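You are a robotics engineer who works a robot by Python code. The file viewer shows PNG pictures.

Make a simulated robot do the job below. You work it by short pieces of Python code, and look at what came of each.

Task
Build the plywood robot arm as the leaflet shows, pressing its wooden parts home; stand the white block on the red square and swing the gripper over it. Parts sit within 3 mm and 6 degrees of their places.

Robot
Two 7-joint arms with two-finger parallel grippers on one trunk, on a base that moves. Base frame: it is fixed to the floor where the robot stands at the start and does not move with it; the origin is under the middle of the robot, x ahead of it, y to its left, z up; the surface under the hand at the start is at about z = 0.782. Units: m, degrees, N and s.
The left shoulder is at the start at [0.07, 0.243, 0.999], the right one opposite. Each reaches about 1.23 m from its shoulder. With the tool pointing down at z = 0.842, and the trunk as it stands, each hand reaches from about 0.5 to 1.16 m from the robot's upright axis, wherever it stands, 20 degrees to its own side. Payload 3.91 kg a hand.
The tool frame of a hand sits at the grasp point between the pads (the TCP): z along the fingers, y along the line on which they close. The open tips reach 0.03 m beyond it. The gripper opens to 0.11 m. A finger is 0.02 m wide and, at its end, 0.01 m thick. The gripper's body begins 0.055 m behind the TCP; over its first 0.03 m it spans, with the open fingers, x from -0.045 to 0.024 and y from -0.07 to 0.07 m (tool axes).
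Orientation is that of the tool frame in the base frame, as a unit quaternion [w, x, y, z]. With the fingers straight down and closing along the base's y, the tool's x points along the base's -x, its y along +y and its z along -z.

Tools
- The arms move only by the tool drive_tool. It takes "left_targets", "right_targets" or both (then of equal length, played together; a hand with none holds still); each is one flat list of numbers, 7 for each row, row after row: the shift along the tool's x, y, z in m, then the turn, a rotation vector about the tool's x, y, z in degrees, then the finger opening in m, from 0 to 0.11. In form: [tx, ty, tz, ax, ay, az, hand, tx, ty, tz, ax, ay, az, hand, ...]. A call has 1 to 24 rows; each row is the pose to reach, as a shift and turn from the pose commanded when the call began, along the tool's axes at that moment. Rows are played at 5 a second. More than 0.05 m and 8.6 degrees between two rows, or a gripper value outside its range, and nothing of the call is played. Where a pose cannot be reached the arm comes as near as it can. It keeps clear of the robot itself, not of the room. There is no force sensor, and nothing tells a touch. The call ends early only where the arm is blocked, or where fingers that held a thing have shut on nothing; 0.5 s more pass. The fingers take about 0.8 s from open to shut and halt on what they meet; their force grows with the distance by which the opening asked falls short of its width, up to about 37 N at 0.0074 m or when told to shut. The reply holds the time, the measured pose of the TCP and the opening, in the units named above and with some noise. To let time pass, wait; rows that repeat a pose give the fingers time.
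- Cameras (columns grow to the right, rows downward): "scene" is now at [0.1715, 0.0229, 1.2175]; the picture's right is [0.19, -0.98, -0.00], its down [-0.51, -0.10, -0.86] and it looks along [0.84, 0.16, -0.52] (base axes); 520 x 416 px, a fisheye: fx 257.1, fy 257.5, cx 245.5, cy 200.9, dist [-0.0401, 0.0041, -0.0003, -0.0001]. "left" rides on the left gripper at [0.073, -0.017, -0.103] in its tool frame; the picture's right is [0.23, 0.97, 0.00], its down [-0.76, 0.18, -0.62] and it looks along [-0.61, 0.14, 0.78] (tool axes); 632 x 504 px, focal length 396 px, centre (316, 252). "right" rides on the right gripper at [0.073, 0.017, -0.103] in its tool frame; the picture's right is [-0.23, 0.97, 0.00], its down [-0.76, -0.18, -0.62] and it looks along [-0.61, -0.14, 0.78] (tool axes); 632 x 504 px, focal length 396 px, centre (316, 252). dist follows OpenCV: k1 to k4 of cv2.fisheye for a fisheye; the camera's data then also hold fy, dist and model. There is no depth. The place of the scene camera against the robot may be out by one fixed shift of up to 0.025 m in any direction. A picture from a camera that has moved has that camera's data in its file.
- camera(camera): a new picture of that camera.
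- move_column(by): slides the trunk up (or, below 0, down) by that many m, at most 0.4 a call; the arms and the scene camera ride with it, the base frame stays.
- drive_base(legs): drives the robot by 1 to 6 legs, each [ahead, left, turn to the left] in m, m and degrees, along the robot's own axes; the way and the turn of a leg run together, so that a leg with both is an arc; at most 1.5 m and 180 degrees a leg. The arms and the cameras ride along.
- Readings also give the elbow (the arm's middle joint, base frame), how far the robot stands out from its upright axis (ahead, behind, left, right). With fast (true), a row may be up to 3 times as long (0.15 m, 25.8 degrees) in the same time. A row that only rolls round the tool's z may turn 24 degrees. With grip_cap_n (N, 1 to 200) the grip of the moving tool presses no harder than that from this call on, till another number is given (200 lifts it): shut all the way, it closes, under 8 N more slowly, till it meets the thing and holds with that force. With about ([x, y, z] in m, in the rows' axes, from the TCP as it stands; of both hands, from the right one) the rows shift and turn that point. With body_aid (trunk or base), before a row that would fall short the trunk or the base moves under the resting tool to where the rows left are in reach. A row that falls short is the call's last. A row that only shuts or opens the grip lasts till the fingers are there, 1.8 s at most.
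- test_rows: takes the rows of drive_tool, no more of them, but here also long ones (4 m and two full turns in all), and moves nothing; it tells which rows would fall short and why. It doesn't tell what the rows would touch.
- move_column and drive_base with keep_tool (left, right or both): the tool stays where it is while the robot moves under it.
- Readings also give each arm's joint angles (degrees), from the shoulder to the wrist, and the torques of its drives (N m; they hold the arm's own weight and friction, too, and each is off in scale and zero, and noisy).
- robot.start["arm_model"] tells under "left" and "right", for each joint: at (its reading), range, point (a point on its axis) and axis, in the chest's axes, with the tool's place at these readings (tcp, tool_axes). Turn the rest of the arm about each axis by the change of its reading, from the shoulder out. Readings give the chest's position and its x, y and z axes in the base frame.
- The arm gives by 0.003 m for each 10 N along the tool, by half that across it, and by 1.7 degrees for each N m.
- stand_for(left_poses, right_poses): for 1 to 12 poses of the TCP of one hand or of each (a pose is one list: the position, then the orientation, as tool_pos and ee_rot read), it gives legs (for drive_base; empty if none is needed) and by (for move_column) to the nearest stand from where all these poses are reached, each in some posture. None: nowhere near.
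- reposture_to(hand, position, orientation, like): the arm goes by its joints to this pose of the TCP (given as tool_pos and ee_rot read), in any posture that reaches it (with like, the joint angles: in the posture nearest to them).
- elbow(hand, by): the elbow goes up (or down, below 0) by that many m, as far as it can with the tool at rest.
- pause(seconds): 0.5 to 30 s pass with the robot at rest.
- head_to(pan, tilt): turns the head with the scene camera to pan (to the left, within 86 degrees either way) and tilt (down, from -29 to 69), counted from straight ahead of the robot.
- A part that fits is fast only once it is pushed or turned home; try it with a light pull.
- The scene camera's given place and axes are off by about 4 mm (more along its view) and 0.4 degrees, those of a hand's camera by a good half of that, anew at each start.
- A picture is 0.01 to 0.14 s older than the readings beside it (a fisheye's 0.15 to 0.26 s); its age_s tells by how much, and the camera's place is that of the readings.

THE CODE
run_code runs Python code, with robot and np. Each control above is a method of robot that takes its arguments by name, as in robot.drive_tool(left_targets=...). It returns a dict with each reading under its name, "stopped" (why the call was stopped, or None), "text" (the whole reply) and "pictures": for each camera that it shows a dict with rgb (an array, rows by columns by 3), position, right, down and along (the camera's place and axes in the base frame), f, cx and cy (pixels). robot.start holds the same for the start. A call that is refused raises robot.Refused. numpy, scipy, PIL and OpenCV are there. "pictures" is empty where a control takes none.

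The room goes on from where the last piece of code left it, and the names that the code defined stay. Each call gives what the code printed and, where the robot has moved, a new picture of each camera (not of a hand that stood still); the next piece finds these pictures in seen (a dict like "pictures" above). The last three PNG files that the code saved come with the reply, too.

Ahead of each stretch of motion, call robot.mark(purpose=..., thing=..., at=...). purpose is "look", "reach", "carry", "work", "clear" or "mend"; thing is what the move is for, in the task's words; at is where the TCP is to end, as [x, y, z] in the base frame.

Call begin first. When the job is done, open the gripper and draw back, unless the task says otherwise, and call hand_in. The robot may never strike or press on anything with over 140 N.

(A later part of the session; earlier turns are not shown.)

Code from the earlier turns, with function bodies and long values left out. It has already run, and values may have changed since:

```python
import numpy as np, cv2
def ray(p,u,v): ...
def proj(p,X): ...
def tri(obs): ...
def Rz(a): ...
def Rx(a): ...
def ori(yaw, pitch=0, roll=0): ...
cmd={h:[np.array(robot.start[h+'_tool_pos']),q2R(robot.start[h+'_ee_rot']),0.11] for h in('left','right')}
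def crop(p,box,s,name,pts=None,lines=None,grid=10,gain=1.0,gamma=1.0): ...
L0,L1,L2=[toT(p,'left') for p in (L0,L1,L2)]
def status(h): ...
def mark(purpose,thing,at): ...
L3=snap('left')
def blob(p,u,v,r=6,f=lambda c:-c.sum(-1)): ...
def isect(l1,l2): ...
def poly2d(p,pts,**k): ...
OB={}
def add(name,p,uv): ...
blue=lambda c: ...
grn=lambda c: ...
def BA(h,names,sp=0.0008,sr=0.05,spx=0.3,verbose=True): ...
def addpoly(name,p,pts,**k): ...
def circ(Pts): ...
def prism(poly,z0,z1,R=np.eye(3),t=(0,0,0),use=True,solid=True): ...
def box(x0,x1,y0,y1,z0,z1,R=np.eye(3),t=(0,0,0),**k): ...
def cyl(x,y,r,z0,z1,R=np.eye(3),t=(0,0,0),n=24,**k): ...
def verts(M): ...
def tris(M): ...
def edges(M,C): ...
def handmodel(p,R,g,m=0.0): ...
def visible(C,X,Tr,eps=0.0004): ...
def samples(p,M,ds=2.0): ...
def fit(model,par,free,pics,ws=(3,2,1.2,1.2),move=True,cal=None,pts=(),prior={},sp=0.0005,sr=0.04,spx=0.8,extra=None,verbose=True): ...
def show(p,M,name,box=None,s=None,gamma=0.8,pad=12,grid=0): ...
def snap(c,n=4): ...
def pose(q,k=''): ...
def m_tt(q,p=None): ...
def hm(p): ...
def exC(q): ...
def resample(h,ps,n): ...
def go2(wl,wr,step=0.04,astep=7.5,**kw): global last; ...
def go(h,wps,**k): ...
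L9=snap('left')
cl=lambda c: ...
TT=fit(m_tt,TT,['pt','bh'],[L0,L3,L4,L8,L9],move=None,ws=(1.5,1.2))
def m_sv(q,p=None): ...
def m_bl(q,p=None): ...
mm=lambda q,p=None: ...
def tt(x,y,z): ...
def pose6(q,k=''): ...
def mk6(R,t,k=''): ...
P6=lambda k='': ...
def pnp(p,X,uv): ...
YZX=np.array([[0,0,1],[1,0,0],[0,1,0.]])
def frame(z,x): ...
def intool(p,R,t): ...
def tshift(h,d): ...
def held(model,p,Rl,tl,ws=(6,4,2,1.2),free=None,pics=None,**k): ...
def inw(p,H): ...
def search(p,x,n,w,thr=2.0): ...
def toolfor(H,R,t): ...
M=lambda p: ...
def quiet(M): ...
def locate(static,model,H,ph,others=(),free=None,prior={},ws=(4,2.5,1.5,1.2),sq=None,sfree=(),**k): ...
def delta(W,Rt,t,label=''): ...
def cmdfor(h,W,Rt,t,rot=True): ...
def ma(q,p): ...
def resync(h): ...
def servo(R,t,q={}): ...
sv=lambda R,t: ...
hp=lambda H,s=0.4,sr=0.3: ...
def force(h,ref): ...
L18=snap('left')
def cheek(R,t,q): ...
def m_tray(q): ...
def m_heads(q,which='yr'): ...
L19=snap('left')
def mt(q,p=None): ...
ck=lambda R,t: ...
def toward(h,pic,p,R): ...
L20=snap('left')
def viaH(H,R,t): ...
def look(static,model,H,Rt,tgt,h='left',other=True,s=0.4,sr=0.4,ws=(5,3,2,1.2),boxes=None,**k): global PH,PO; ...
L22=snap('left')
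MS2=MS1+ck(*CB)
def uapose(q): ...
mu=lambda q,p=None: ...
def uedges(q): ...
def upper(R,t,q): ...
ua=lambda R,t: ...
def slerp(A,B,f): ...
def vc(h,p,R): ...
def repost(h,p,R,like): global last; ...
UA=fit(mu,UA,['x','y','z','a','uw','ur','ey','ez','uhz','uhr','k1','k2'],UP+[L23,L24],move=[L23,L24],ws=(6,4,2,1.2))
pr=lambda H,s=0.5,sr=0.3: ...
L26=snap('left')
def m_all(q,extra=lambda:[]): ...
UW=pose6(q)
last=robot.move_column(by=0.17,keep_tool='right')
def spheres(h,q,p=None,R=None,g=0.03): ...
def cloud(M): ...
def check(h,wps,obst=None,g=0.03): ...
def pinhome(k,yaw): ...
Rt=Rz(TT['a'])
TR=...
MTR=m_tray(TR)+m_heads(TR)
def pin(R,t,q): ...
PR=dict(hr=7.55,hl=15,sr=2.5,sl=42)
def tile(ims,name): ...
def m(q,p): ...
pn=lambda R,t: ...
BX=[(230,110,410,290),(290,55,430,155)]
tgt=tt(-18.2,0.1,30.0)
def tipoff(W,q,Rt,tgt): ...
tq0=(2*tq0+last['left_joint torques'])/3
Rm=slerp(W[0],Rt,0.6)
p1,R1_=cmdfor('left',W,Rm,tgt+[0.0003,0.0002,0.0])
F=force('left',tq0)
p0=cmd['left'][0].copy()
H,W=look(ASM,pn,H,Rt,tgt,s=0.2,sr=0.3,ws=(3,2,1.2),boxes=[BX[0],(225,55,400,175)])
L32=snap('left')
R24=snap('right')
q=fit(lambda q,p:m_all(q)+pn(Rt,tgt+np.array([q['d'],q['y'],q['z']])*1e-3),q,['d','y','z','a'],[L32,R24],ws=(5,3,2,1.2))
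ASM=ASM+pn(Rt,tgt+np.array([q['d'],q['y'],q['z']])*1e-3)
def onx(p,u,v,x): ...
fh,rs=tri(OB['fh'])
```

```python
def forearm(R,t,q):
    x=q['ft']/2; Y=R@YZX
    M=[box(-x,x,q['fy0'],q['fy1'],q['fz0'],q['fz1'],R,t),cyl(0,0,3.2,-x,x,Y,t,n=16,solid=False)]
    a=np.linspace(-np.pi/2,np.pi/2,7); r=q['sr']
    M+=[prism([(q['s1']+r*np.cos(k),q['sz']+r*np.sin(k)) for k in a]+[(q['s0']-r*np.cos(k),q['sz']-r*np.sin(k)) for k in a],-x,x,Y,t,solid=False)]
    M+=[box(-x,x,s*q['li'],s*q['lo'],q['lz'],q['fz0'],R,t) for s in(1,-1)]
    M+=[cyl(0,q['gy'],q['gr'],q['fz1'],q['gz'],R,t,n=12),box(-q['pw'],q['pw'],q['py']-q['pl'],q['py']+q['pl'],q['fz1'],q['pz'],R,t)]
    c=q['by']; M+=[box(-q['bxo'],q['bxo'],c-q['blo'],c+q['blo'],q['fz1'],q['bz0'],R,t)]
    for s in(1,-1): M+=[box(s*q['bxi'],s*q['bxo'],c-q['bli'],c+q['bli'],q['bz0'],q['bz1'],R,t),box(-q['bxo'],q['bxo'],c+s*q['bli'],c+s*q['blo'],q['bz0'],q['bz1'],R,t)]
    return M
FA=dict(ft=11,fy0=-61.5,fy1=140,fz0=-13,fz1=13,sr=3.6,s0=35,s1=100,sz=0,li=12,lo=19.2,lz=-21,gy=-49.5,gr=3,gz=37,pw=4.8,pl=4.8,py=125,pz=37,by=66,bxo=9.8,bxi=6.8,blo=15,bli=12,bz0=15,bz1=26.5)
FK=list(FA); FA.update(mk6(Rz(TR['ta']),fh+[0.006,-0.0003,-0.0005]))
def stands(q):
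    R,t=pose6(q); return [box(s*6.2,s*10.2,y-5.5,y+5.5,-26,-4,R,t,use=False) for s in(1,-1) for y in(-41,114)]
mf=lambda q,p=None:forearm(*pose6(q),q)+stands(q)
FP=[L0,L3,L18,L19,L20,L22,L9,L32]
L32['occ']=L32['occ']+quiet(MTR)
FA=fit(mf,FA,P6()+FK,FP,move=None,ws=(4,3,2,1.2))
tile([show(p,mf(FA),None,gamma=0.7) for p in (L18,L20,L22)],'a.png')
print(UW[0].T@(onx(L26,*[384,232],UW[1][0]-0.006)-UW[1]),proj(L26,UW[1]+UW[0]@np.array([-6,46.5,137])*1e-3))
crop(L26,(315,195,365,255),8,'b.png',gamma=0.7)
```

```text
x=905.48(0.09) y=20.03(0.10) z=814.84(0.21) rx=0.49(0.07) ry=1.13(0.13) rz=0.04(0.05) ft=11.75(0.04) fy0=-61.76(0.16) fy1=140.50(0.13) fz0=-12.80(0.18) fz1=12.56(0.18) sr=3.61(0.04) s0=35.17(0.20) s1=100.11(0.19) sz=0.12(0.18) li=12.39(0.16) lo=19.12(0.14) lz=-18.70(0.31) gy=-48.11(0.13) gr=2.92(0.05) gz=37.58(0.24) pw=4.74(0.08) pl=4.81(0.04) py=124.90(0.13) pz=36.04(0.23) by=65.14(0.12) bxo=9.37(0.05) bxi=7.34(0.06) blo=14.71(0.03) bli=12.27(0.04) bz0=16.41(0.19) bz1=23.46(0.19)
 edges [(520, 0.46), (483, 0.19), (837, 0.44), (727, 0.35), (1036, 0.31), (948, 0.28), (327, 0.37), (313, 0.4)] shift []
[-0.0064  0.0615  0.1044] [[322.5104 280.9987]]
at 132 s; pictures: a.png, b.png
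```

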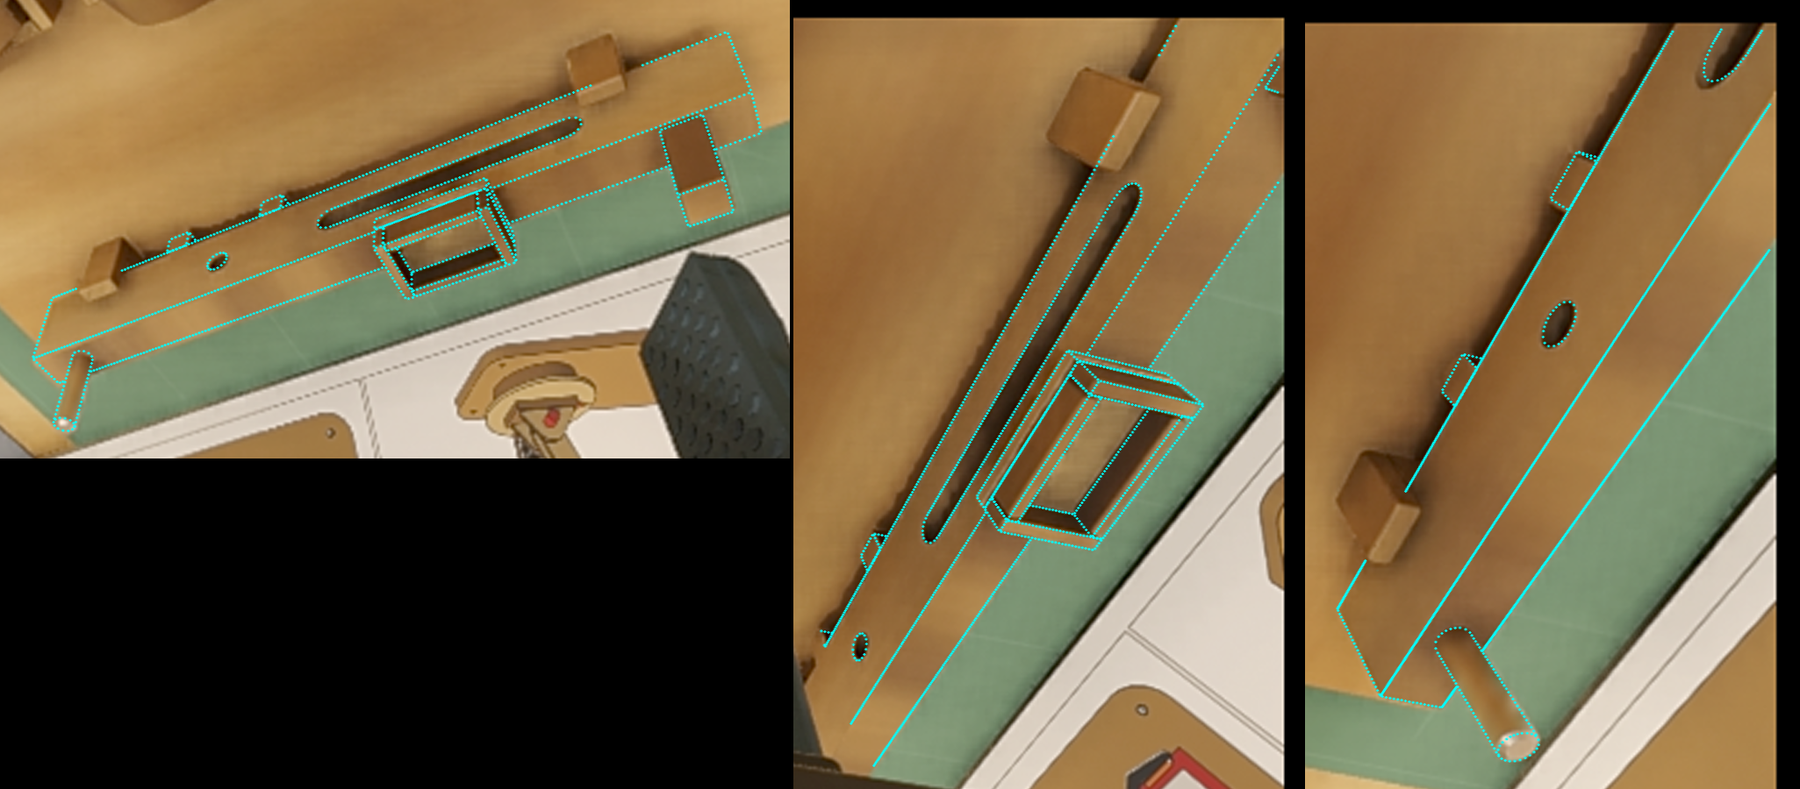

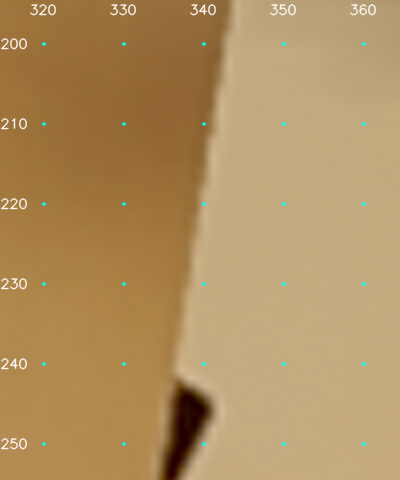

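```python
fa=lambda R,t:forearm(R,t,FA); Rf,tf=pose6(FA)
Gl=ori(90); gl=np.array([0,31,19])*1e-3
Rg,pg=Rz(TR['ta'])@Gl,tf+Rf@np.array([0,31,0])*1e-3+[0,0,0.019]
Rt=UW[0]; tgt=UW[1]+UW[0]@np.array([0,UA['ey'],UA['ez']])*1e-3; Rp,pp=Rt@Gl,tgt+Rt@gl
wl=[((0.635,0.315,0.99),ori(5,54),0.03),((0.73,0.28,1.08),ori(30,22),0.03),((0.85,0.14,1.0),ori(70,4),0.035),(pg+[0,0,0.065],Rg,0.035)]
wl2=[(pg,None,None),(pg+[0,0,0.05],None,None),((0.87,0.16,0.99),None,None),((0.80,0.32,1.06),None,None),(pp+[0,0,0.045],Rp,None),(pp,None,None)]
check('left',wl+wl2)
```

```text
q [ 66.  86. -96. 133.   9. -43.  80.] e 0.000 elbow [0.11 0.58 1.28] other 0.036 body finger | model 0.048 finger
q [ 81.  68. -87. 122.  63. -82.  76.] e 0.000 elbow [0.28 0.56 1.28] other 0.065 cam body | model 0.03 finger
q [ 76.  44. -85. 101.  75. -89. 116.] e 0.000 elbow [0.47 0.46 1.22] other 0.053 cam body | model 0.06 finger
q [ 70.  32. -85.  88.  73. -84. 135.] e 0.000 elbow [0.53 0.38 1.16] other 0.057 fore body | model 0.099 fore
q [ 66.  31. -87.  85.  70. -80. 134.] e 0.000 elbow [0.53 0.37 1.13] other 0.033 fore body | model 0.073 fore
q [ 69.  32. -85.  87.  72. -83. 135.] e 0.000 elbow [0.53 0.38 1.15] other 0.041 fore body | model 0.082 fore
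q [ 74.  44. -82.  96.  78. -88. 131.] e 0.000 elbow [0.47 0.46 1.21] other 0.062 fore body | model 0.096 fore
q [ 76.  60. -79. 101.  83. -90. 120.] e 0.000 elbow [0.35 0.54 1.25] other 0.104 finger finger | model 0.043 finger
q [ 74.  69. -79. 106.  83. -88. 116.] e 0.000 elbow [0.27 0.56 1.26] other 0.182 finger finger | model 0.022 finger
q [ 72.  68. -81. 105.  81. -84. 116.] e 0.000 elbow [0.27 0.56 1.25] other 0.169 cam body | model 0.005 finger
every row is in reach
at 132 s; pictures: scene
```

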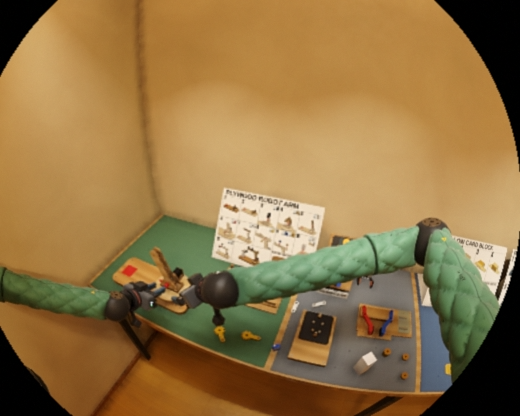

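```python
wl[1]=((0.72,0.28,1.09),ori(30,22),0.03)
mark('reach','forearm',pg)
go('left',wl); L33=snap('left')
MTR=m_tray(TR)+m_heads(TR,'y')
def stands(q):
    R,t=pose6(q); return [box(s*6.5,s*10.5,y-6,y+6,-25,-4,R,t,use=False) for s in(1,-1) for y in(-39,109)]
fit(lambda q,p:mf(FA)+MTR,{},[],[L33],ws=(8,5,3,2,1.2))
p1,R1_=toward('left',L33,pg,Rg)
go('left',[(p1+[0,0,0.025],R1_,0.03,0.02),(p1,None,0.027,0.0125)]); L34=snap('left')
fit(lambda q,p:mf(FA)+MTR,{},[],[L34],ws=(8,5,3,2,1.2))
FA=fit(lambda q,p:mf(q)+(MTR if p is L33 or p is L34 else []),FA,P6()+FK,FP+[L33,L34],move=[L33,L34],ws=(3,2,1.2)); Rf,tf=pose6(FA)
pg=tf+Rf@np.array([0,31,0])*1e-3+[0,0,0.019]; delta((L34['tR'],L34['tp']),Rg,pg)
tile([show(p,mf(FA),None,gamma=0.7) for p in (L33,L34)],'a.png')
```

```text
left t 136.0 pos [0.9088 0.0534 0.902 ] err mm [3.2 2.4 2.9] rot err [-0.23  0.37  0.06] grip 0.0331 
   q [70.6, 33.4, -85.6, 90.0, 73.7, -83.5, 135.9] tq [47.97, 3.76, 18.32, 5.24, 0.24, -0.26, 0.03] elbow [0.53 0.38 1.17]

 edges [(1899, 0.37)] shift [[-0.3, 0.3, -0.6]]
left t 137.3 pos [0.9067 0.0503 0.8311] err mm [ 3.9  1.9 -0.8] rot err [-0.18  0.02  0.21] grip 0.0272 
   q [66.9, 32.1, -87.3, 86.8, 70.1, -79.0, 135.4] tq [47.47, 4.85, 17.54, 6.01, 0.18, -0.16, 0.1] elbow [0.52 0.37 1.13]

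 edges [(1761, 0.37)] shift [[-2.2, 0.0, -0.4]]
x=906.11(0.02) y=19.55(0.07) z=814.24(0.18) rx=0.51(0.03) ry=-0.11(0.05) rz=-0.04(0.02) ft=11.82(0.02) fy0=-61.72(0.11) fy1=140.85(0.11) fz0=-13.59(0.18) fz1=12.75(0.18) sr=3.46(0.06) s0=34.94(0.18) s1=100.60(0.20) sz=0.05(0.19) li=12.23(0.11) lo=19.16(0.10) lz=-19.83(0.29) gy=-47.65(0.10) gr=2.89(0.05) gz=38.26(0.24) pw=4.77(0.06) pl=4.78(0.04) py=125.38(0.08) pz=36.70(0.22) by=65.65(0.07) bxo=9.62(0.03) bxi=6.94(0.04) blo=14.58(0.03) bli=12.29(0.03) bz0=16.36(0.19) bz1=24.08(0.19)
 edges [(518, 0.45), (479, 0.17), (858, 0.46), (740, 0.46), (1002, 0.33), (907, 0.36), (325, 0.39), (298, 0.55), (1974, 0.3), (1820, 0.28)] shift [[0.2, -0.1, 0.2], [-1.8, -0.2, -0.0]]
 off mm [-0.79 -0.08 -1.9 ] deg [ 0.01 -0.17  0.12]
at 137 s; pictures: scene, left, a.png
```

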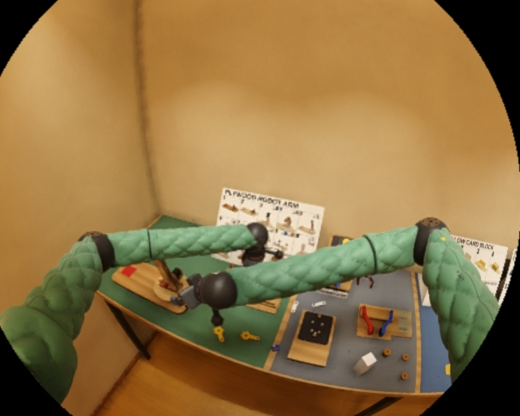

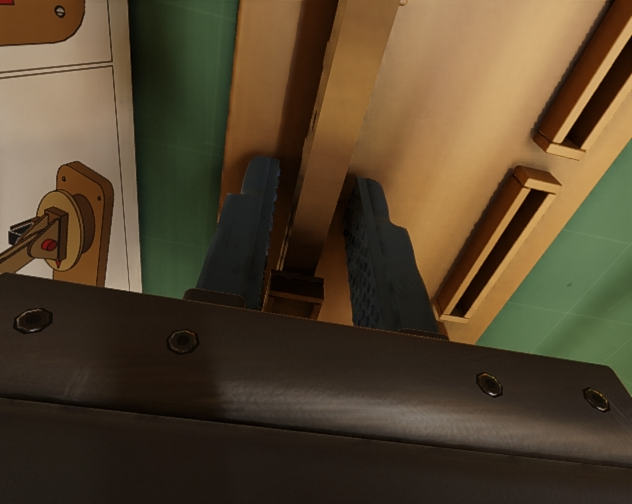

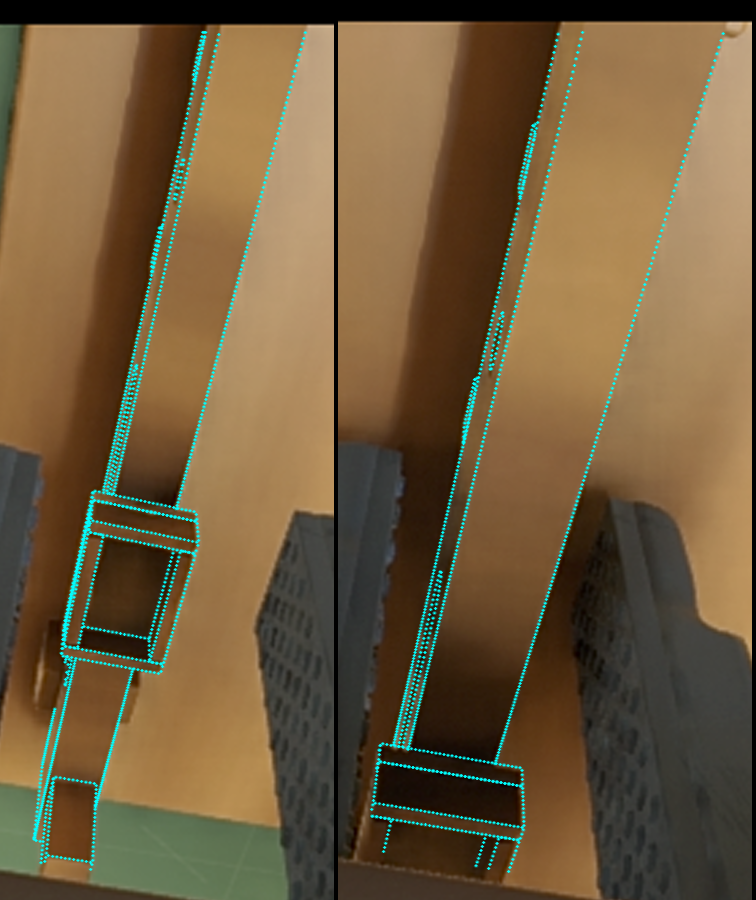

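```python
go('left',[(cmd['left'][0]+[0.0007,0,0.001],None,None),(None,None,0.0)],quiet=True); print(last['left_grip_width']); L35=snap('left')
fit(lambda q,p:mf(FA)+MTR,{},[],[L35],ws=(6,4,2,1.2)); H=intool(L35,Rf,tf); print(H)
ph,Rh_=toolfor(H,Rt,tgt+[0,0,0.044])
mark('carry','forearm',toolfor(H,Rt,tgt)[0])
go('left',[(cmd['left'][0]+[0,0,0.02],None,None,0.01),(cmd['left'][0]+[0,0,0.06],None,None,0.02),((0.87,0.16,0.99),None,None),((0.80,0.32,1.06),Rh_,None),(ph+[0.008,0,0.012],None,None,0.03),(ph+[-0.002,-0.001,0],None,None,0.008)],step=0.035)
tq0=np.array(last['left_joint torques'])
TA=dict(a=TT['a'])
H,W=look(m_all,fa,H,Rt,tgt,s=0.5,sr=0.5,ws=(8,5,3,2,1.2),sq=TA,sfree=['a'],boxes=[(200,0,450,250),(270,200,450,360)])
```

```text
0.0113

 edges [(1655, 0.34)] shift [[0.4, -0.1, 0.7]]
(array([[ 0.0041, -0.9999,  0.0109],
       [-1.    , -0.0041,  0.0012],
       [-0.0011, -0.0109, -0.9999]]), array([0.0304, 0.0001, 0.0193]))
left t 142.5 pos [0.7325 0.3763 1.0467] err mm [ 1.5  1.9 -1.1] rot err [ 0.09 -0.12  0.06] grip 0.0112 
   q [75.5, 69.7, -80.4, 107.5, 83.9, -87.3, 116.7] tq [32.42, 9.43, 18.89, 2.18, 0.38, -0.29, 0.03] elbow [0.26 0.56 1.27]
hx=30.67(0.19) hy=0.23(0.03) hz=18.96(0.19) hrx=0.51(0.09) hry=-0.09(0.12) hrz=0.06(0.06) a=0.39(0.09)
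 edges [(696, 0.23), (1409, 0.34)] shift [[0.7, -0.0, 0.3], [0.3, 0.3, 1.4]]
 off mm [-0.14  0.08 43.54] deg [ 0.14 -0.49 -0.02]
at 142 s; pictures: scene, left, a.png
```

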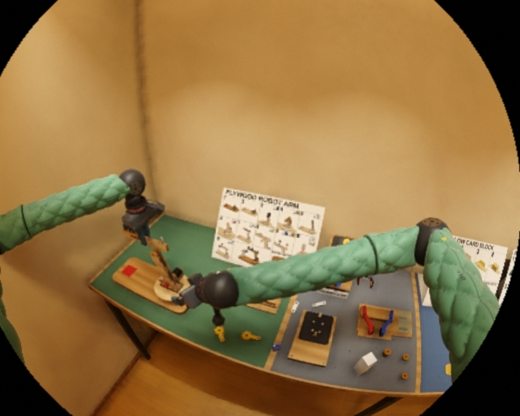

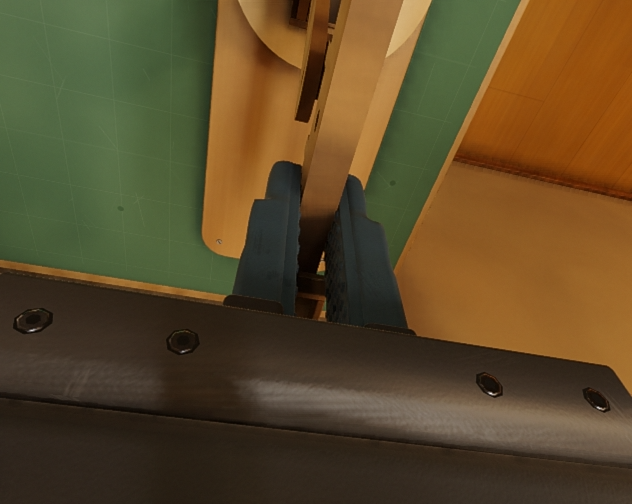

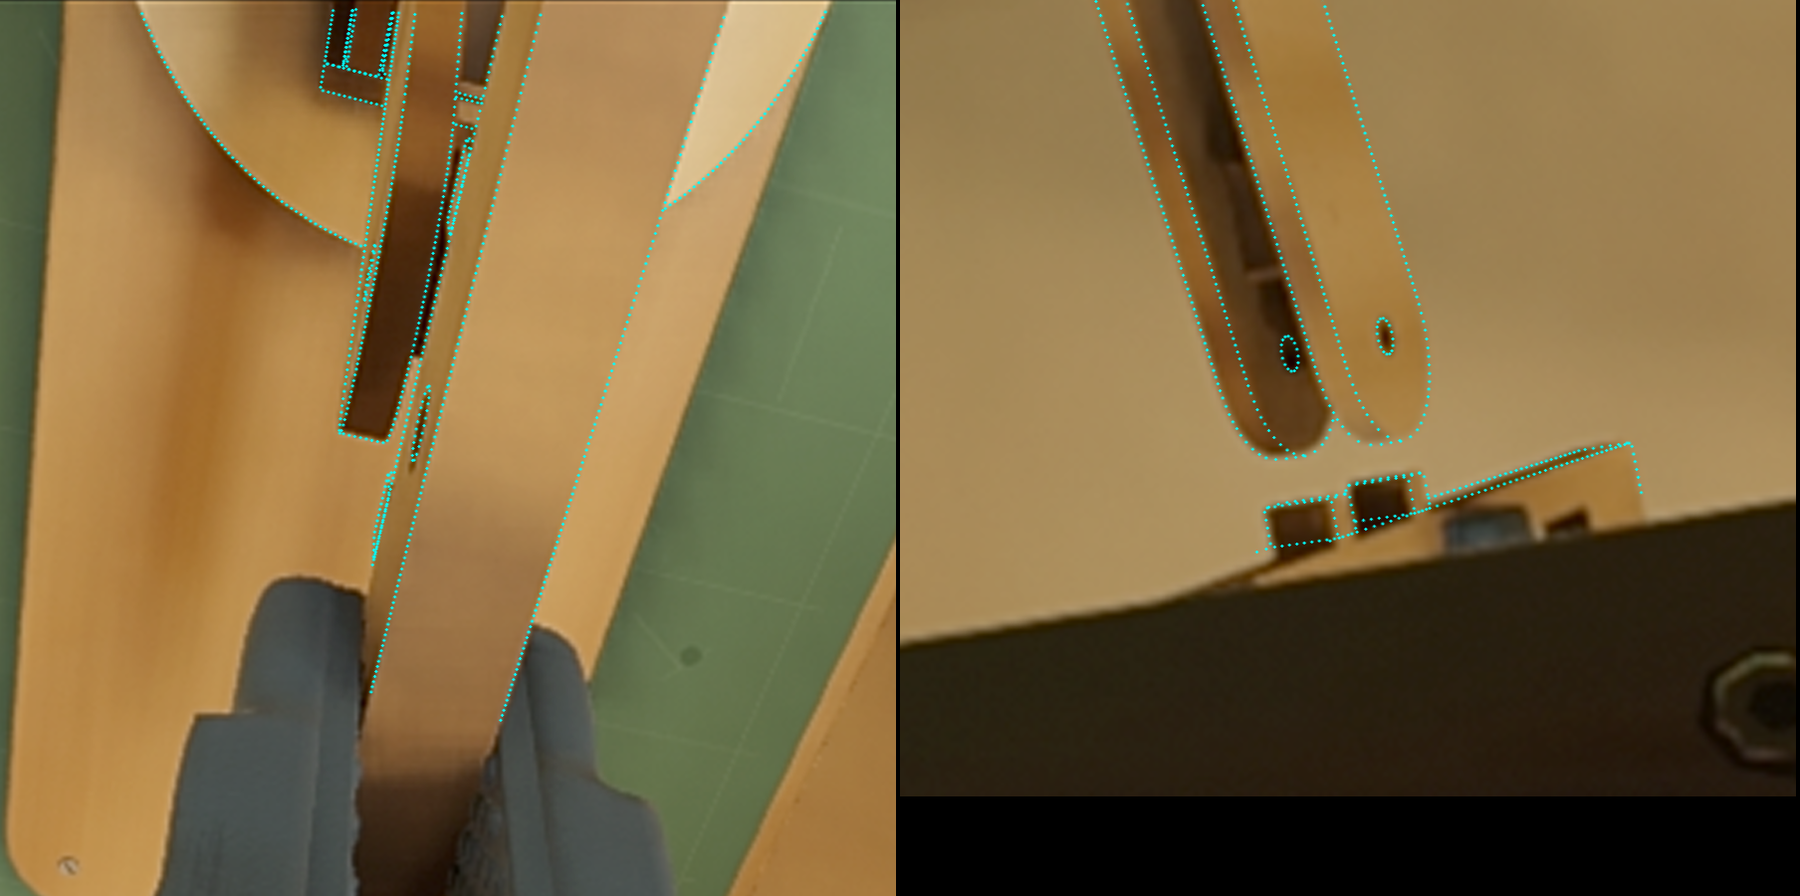

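```python
def bake(a):
    global ASM,UW
    D=Rz(a-TT['a']); c=tt(0,0,0); ASM=m_all(dict(a=a)); UW=(D@UW[0],D@(UW[1]-c)+c); TT['a']=a
bake(0.45)
nU=len(ua(*UW)); i0=len(MS2); REST=ASM[:i0]+ASM[i0+nU:]
def rel(W,label=''):
    Rt=UW[0]; t=UW[1]+UW[0]@np.array([0,UA['ey'],UA['ez']])*1e-3; delta(W,Rt,t,label); return Rt,t
q=dict(UA); q.update(mk6(*UW,'u')); q.update(mk6(*H,'h')); q['ft']=FA['ft']
def m(q,p):
    M=REST+upper(*pose6(q,'u'),q)
    return M+forearm(*inw(PH,pose6(q,'h')),dict(FA,ft=q['ft'])) if (p is PH or p is PO) else M
pri=hp(H,0.3,0.3); pri.update(ux=(q['ux'],0.15),uy=(q['uy'],0.15),uz=(q['uz'],0.15),urx=(0,0.15),ury=(0,0.15),urz=(0,0.2))
q=fit(m,q,P6('h')+P6('u')+['ui','uo','ft'],[PH,PO,L32,R24],prior=pri,ws=(2,1.2,1))
UW=pose6(q,'u'); H=pose6(q,'h'); W=inw(PH,H); ASM=REST+ua(*UW); Rt,tgt=rel(W)
```

```text
hx=30.66(0.17) hy=0.24(0.04) hz=19.00(0.18) hrx=-0.00(0.09) hry=-0.00(0.12) hrz=-0.01(0.06) ux=732.56(0.08) uy=310.11(0.09) uz=834.55(0.10) urx=0.02(0.06) ury=-0.14(0.04) urz=-0.23(0.10) ui=5.88(0.04) uo=11.48(0.04) ft=11.85(0.04)
 edges [(689, 0.18), (1395, 0.25), (1149, 0.32), (1273, 0.24)] shift [[0.4, -0.1, 0.4], [0.3, 0.4, 1.4], [0.3, 0.0, 0.4], [0.0, 0.4, 1.5]]
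 off mm [ 0.14  0.2  43.75] deg [ 0.14 -0.41 -0.43]
at 142 s; pictures: none, as the robot has not moved
```

```python
BX=[(200,0,450,250),(270,200,450,360)]
p1,R1_=cmdfor('left',W,Rt,tgt+[0,0,0.034])
go('left',[(p1,R1_,None,0.003)],quiet=True); print('F',force('left',tq0)); tq0=(tq0+last['left_joint torques'])/2
H,W=look(ASM,fa,H,Rt,tgt,s=0.15,sr=0.15,ws=(6,4,2,1.2),boxes=BX)
```

```text
F [-0.4 -0.1  0.2]
hx=30.71(0.10) hy=0.21(0.02) hz=18.90(0.10) hrx=0.03(0.07) hry=0.13(0.09) hrz=0.03(0.05)
 edges [(712, 0.25), (1439, 0.34)] shift [[0.8, -0.2, 0.0], [0.3, 0.5, 1.3]]
 off mm [-0.32 -0.48 34.76] deg [-0.33  0.19  0.01]
at 144 s; pictures: scene, left, a.png
```

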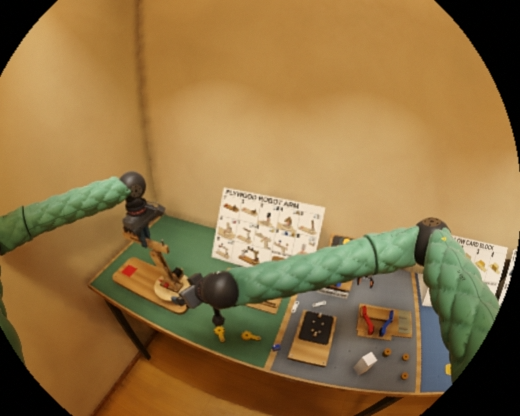

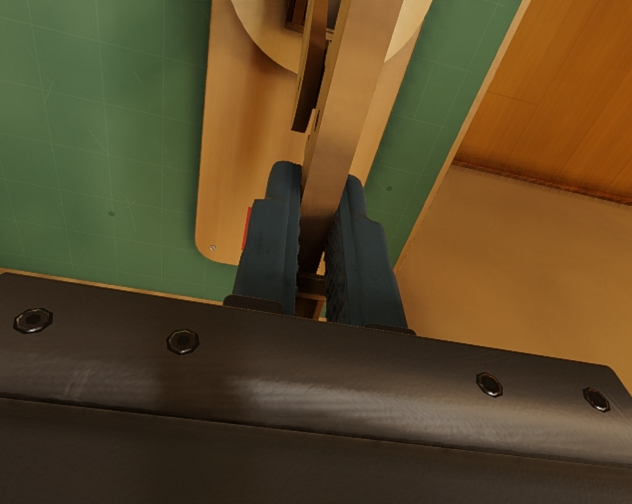

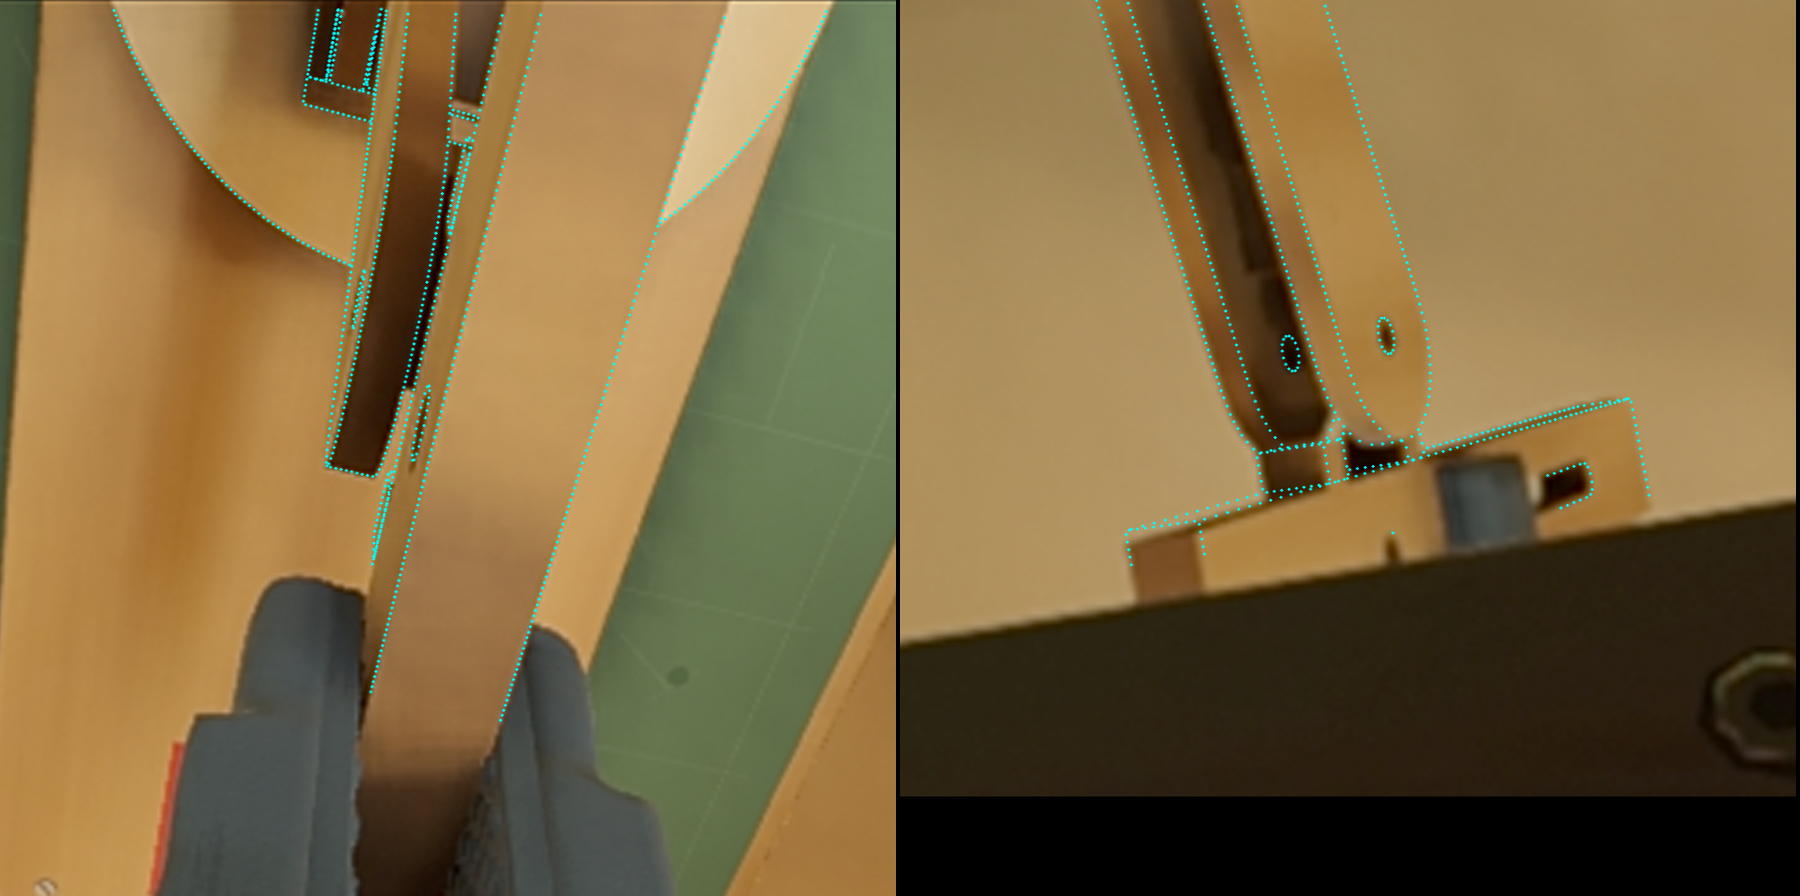

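```python
q=dict(FA); q['rx']=0; q['z']=815.2; q.update(mk6(H[0]@Rx(-0.5),H[1]+H[0]@[0,0,0.0007],'h')); q.update(fz0=-13,fz1=13)
def m(q,p):
    if p is PH or p is PO: return ASM+forearm(*inw(PH,pose6(q,'h')),q)
    return mf(q)+m_tray(TR)
q=fit(m,q,P6()+P6('h')+FK,[L0,L3,L18,L19,L20,L22,L33,L34,PH,PO],move=[L18,L19,L20,L22,L33,L34,PH,PO],ws=(3,2,1.2),prior=dict(rx=(0,0.05)))
FA={k:q[k] for k in FA}; H=pose6(q,'h'); W=inw(PH,H); rel(W)
tile([show(p,ASM+fa(*W),None,gamma=0.7,box=b) for p,b in zip((PH,PO),BX)],'a.png')
```

```text
x=906.28(0.03) y=19.98(0.07) z=815.20(0.14) rx=-0.03(0.03) ry=-0.13(0.05) rz=-0.01(0.02) hx=30.54(0.21) hy=0.02(0.03) hz=17.72(0.25) hrx=-0.13(0.09) hry=-0.01(0.09) hrz=-0.12(0.05) ft=11.68(0.02) fy0=-61.94(0.11) fy1=140.41(0.12) fz0=-13.28(0.14) fz1=12.97(0.13) sr=3.80(0.04) s0=34.83(0.13) s1=100.07(0.15) sz=0.00(0.14) li=12.32(0.10) lo=19.03(0.09) lz=-20.85(0.21) gy=-48.09(0.10) gr=2.93(0.05) gz=40.05(0.23) pw=4.79(0.06) pl=4.99(0.05) py=124.85(0.09) pz=36.37(0.18) by=65.00(0.07) bxo=9.47(0.02) bxi=6.94(0.03) blo=14.70(0.03) bli=12.31(0.03) bz0=16.42(0.14) bz1=23.58(0.14)
 edges [(1248, 0.24), (588, 0.35), (2030, 0.21), (1820, 0.24), (1714, 0.19), (1691, 0.17), (1966, 0.27), (1837, 0.27), (712, 0.21), (1446, 0.32)] shift [[-0.0, 0.5, -0.1], [-0.7, 0.6, -0.0], [0.2, 0.2, -0.4], [-0.5, 1.5, 0.1], [0.3, -0.2, 0.2], [-1.7, -0.2, -0.0], [0.7, -0.0, -0.4], [0.3, 0.5, 1.3]]
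 off mm [-0.16 -0.17 35.51] deg [-0.82  0.31  0.14]
at 144 s; pictures: a.png
```

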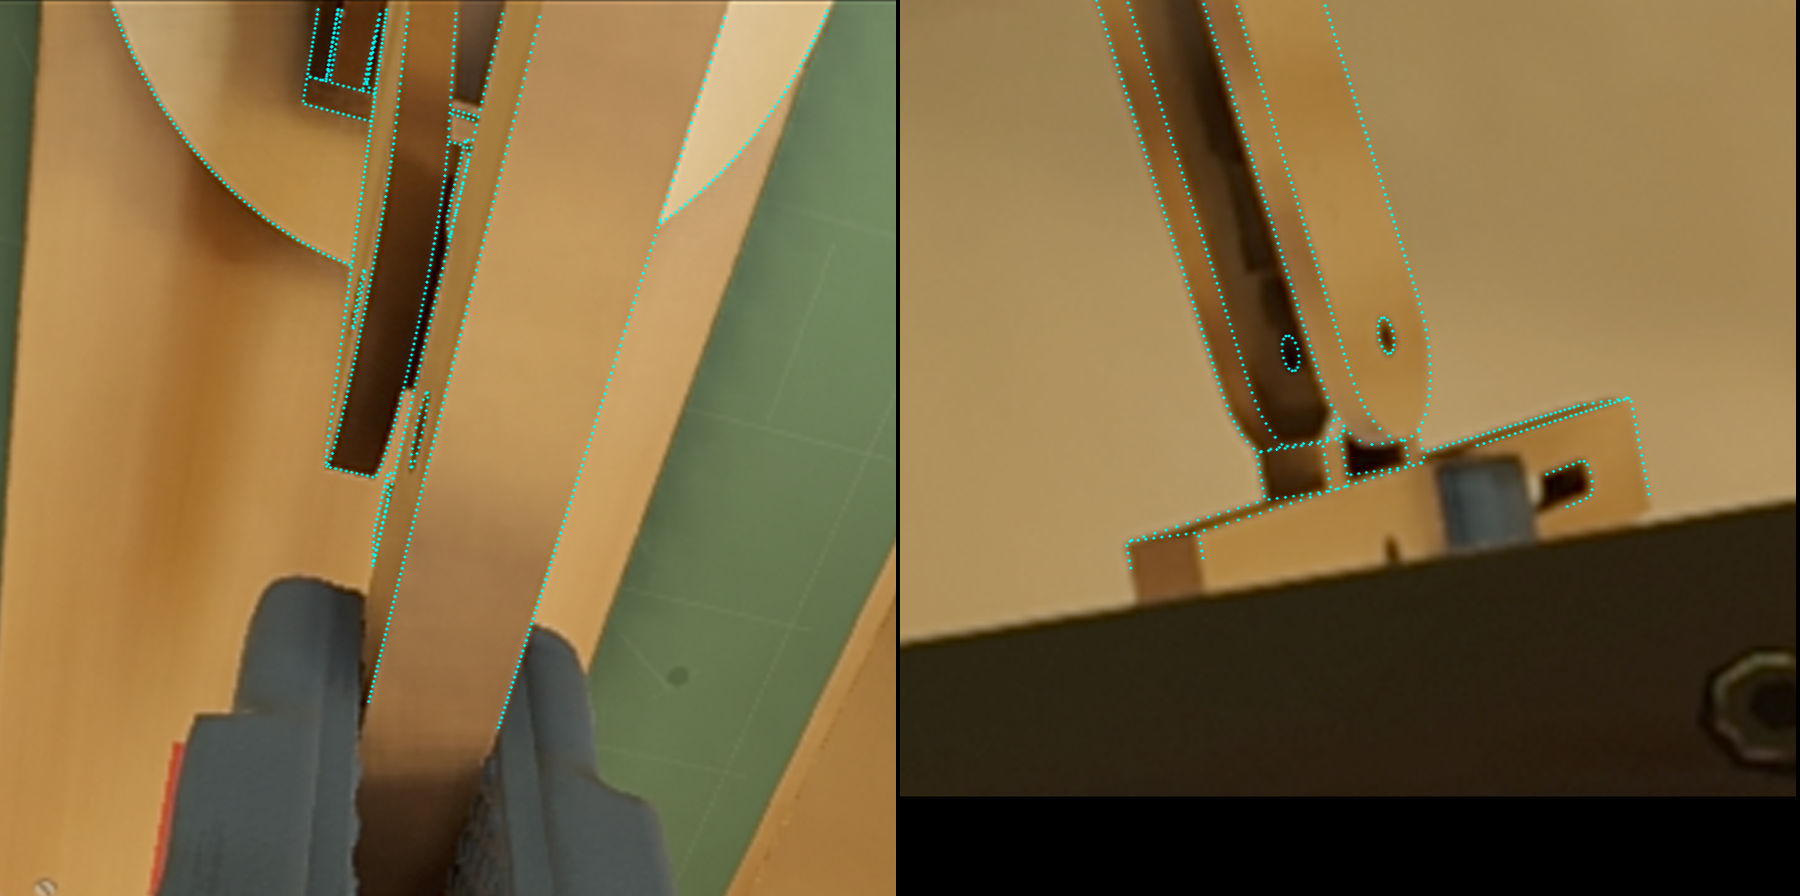

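```python
import inspect
Rt=UW[0]; tgt=UW[1]+UW[0]@np.array([0,UA['ey'],UA['ez']])*1e-3
H,W=look(ASM,fa,H,Rt,tgt,boxes=None,s=0.3,sr=0.3)
print(H[1]*1e3, tgt)
```

```text
hx=30.65(0.14) hy=0.02(0.03) hz=17.65(0.15) hrx=-0.01(0.08) hry=-0.02(0.09) hrz=-0.00(0.05)
 edges [(714, 0.22), (1446, 0.33)] shift [[0.7, -0.0, -0.5], [0.3, 0.4, 1.3]]
 off mm [-0.15 -0.26 35.5 ] deg [-0.8   0.32  0.14]
[30.6537  0.0186 17.6546] [0.7322 0.3446 0.9844]
at 144 s; pictures: a.png
```

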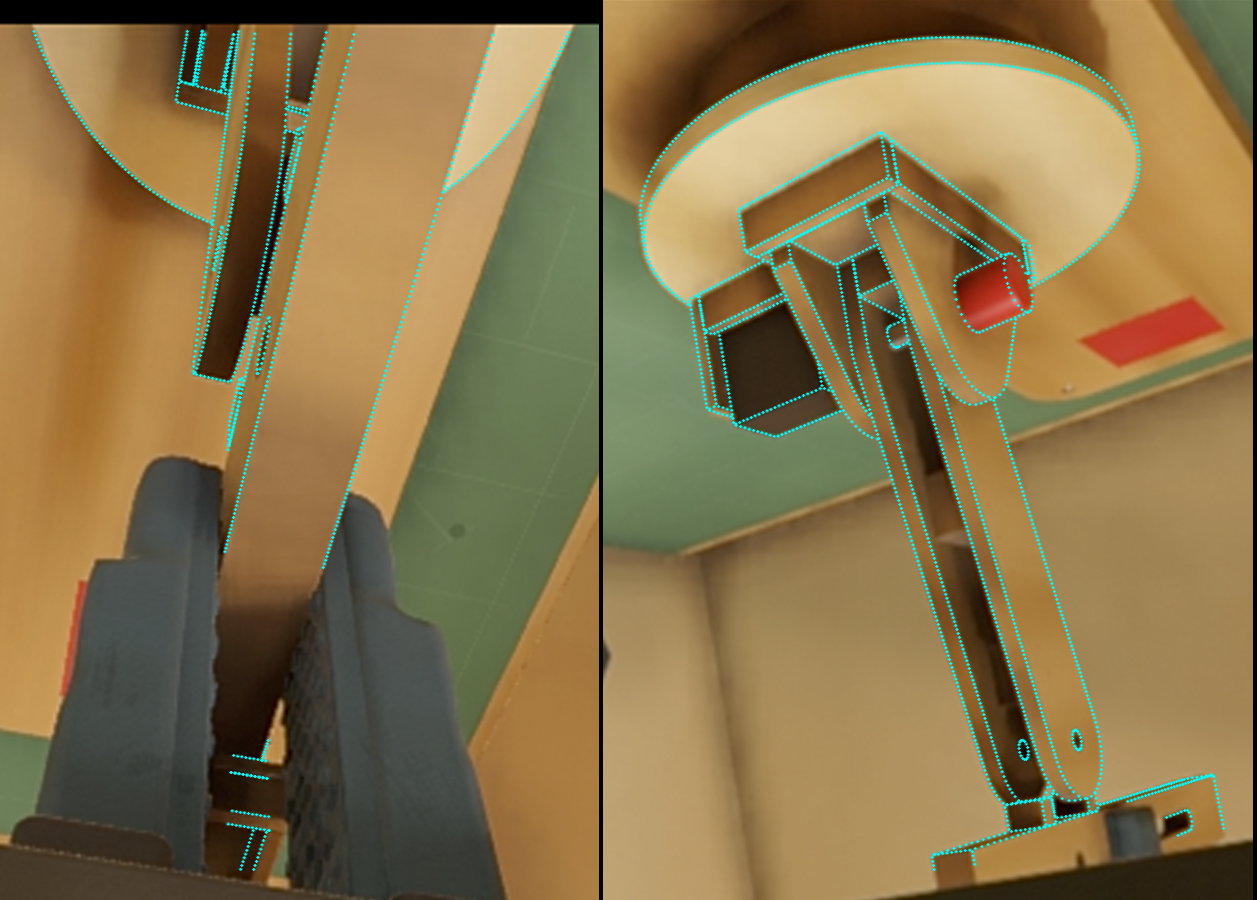

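```python
p,R=cmdfor('left',W,Rt,tgt)
mark('carry','forearm',p)
go('left',[(p+[0,0,0.034],R,0.0),(p+[0,0,0.024],R,0.0,0.003)])
print(force('left',tq0))
H,W=look(ASM,fa,H,Rt,tgt,boxes=[(200,100,450,400),(330,330,570,504)],s=0.3,sr=0.3)
```

```text
left t 145.0 pos [0.7329 0.3752 1.0268] err mm [ 2.   1.  -0.1] rot err [-0.03  0.09  0.18] grip 0.0112 
   q [74.1, 69.3, -80.9, 107.3, 82.4, -86.3, 117.5] tq [32.07, 9.45, 18.68, 2.77, 0.16, -0.09, 0.12] elbow [0.27 0.56 1.27]
[-0.8  0.1  0.7]
hx=30.88(0.13) hy=-0.06(0.03) hz=17.34(0.14) hrx=0.15(0.11) hry=0.11(0.08) hrz=0.02(0.05)
 edges [(704, 0.26), (1437, 0.31)] shift [[-0.3, 0.5, -0.4], [0.2, 0.4, 1.3]]
 off mm [ 0.23 -0.13 24.19] deg [-0.01 -0.25  0.11]
at 145 s; pictures: scene, left, a.png
```

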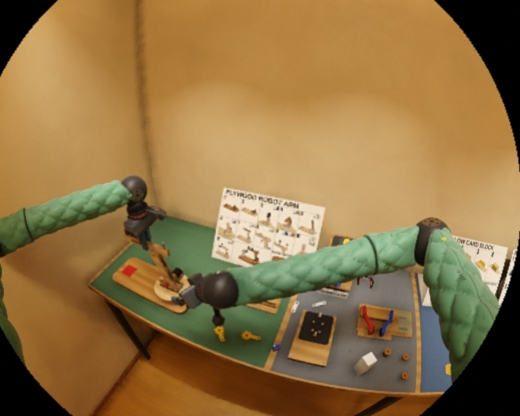

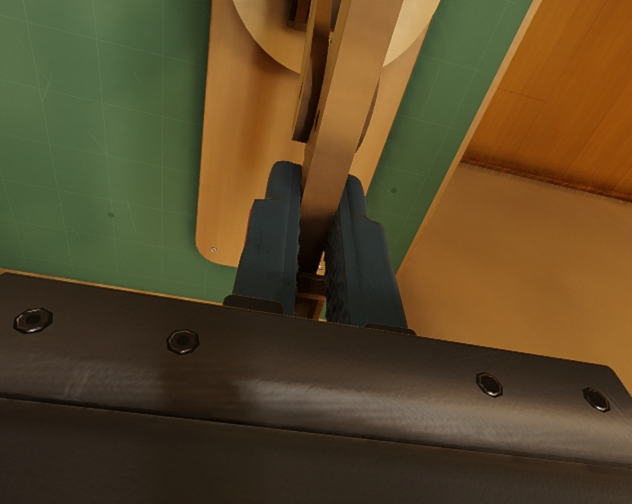

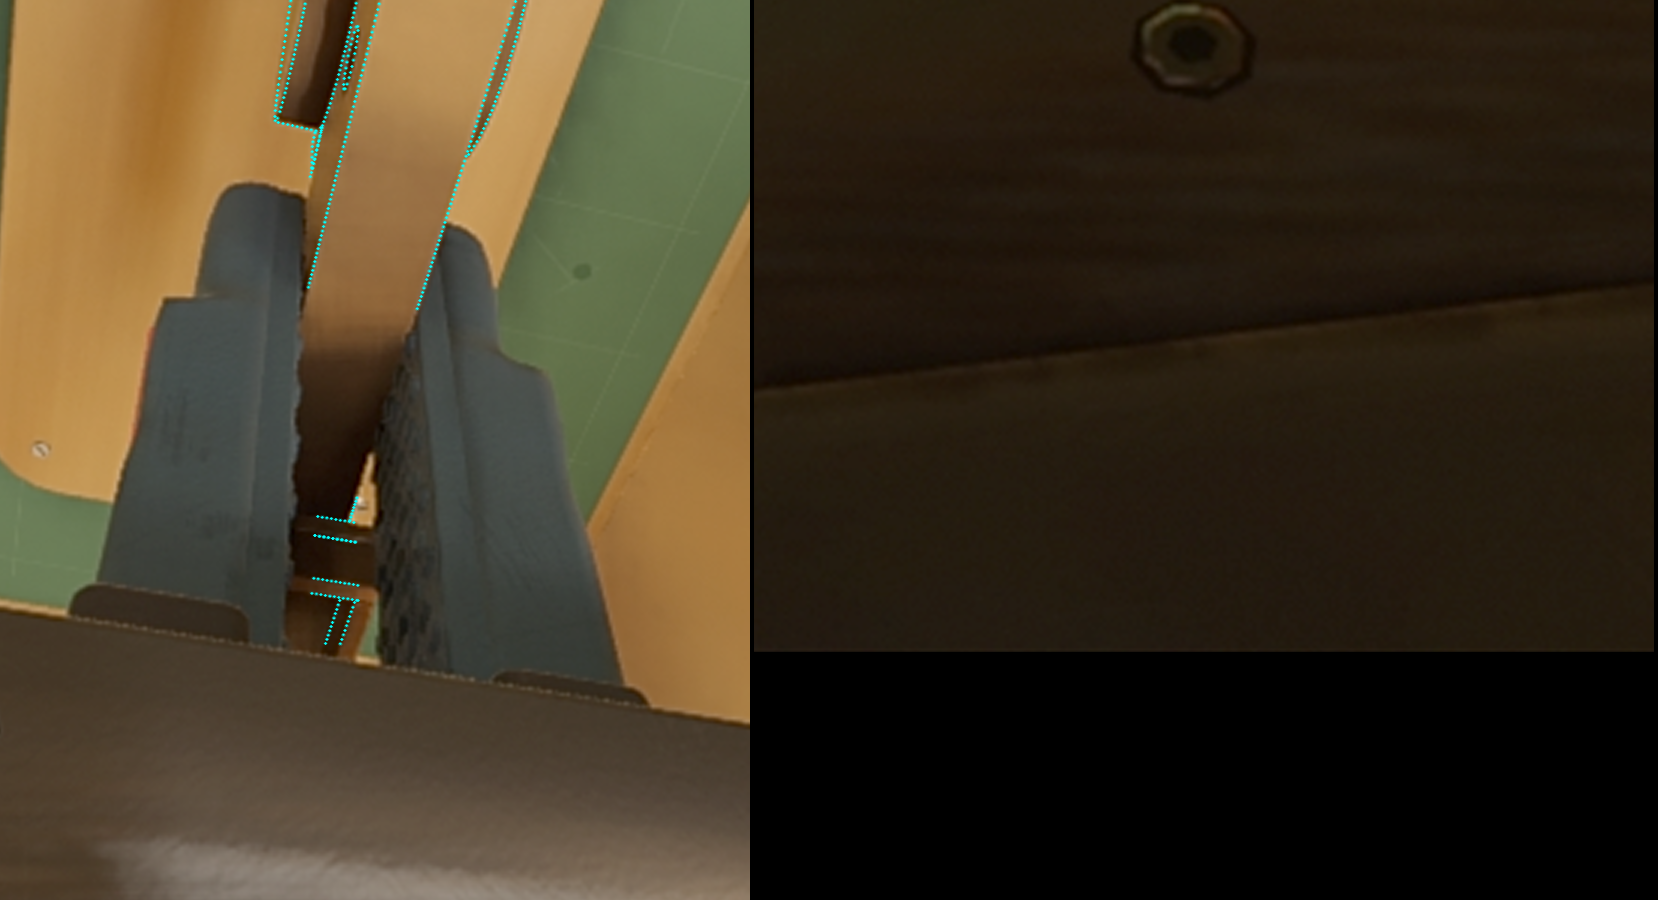

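```python
p,R=cmdfor('left',W,Rt,tgt,rot=False)
p[0]=cmd['left'][0][0]-0.0001
go('left',[(p+[0,0,0.012],R,0.0,0.004),(p+[0,0,0.004],R,0.0,0.002)])
print(force('left',tq0))
H,W=look(ASM,fa,H,Rt,tgt,boxes=BX,s=0.3,sr=0.3)
```

```text
left t 146.9 pos [0.7314 0.3761 1.006 ] err mm [ 0.6  1.8 -0.7] rot err [-0.1   0.14  0.2 ] grip 0.0112 
   q [72.6, 69.0, -81.2, 106.8, 81.3, -84.7, 117.4] tq [31.9, 10.05, 18.25, 2.63, 0.19, -0.25, 0.05] elbow [0.26 0.56 1.26]
[-0.  -0.2  0.9]
hx=31.23(0.14) hy=-0.07(0.04) hz=17.07(0.13) hrx=-0.16(0.15) hry=-0.14(0.09) hrz=0.07(0.05)
 edges [(777, 0.25), (1417, 0.31)] shift [[0.2, -0.7, -0.8], [0.3, 0.6, 1.2]]
 off mm [ 0.19 -0.04  3.19] deg [ 0.11 -0.09  0.05]
at 147 s; pictures: scene, left, a.png
```

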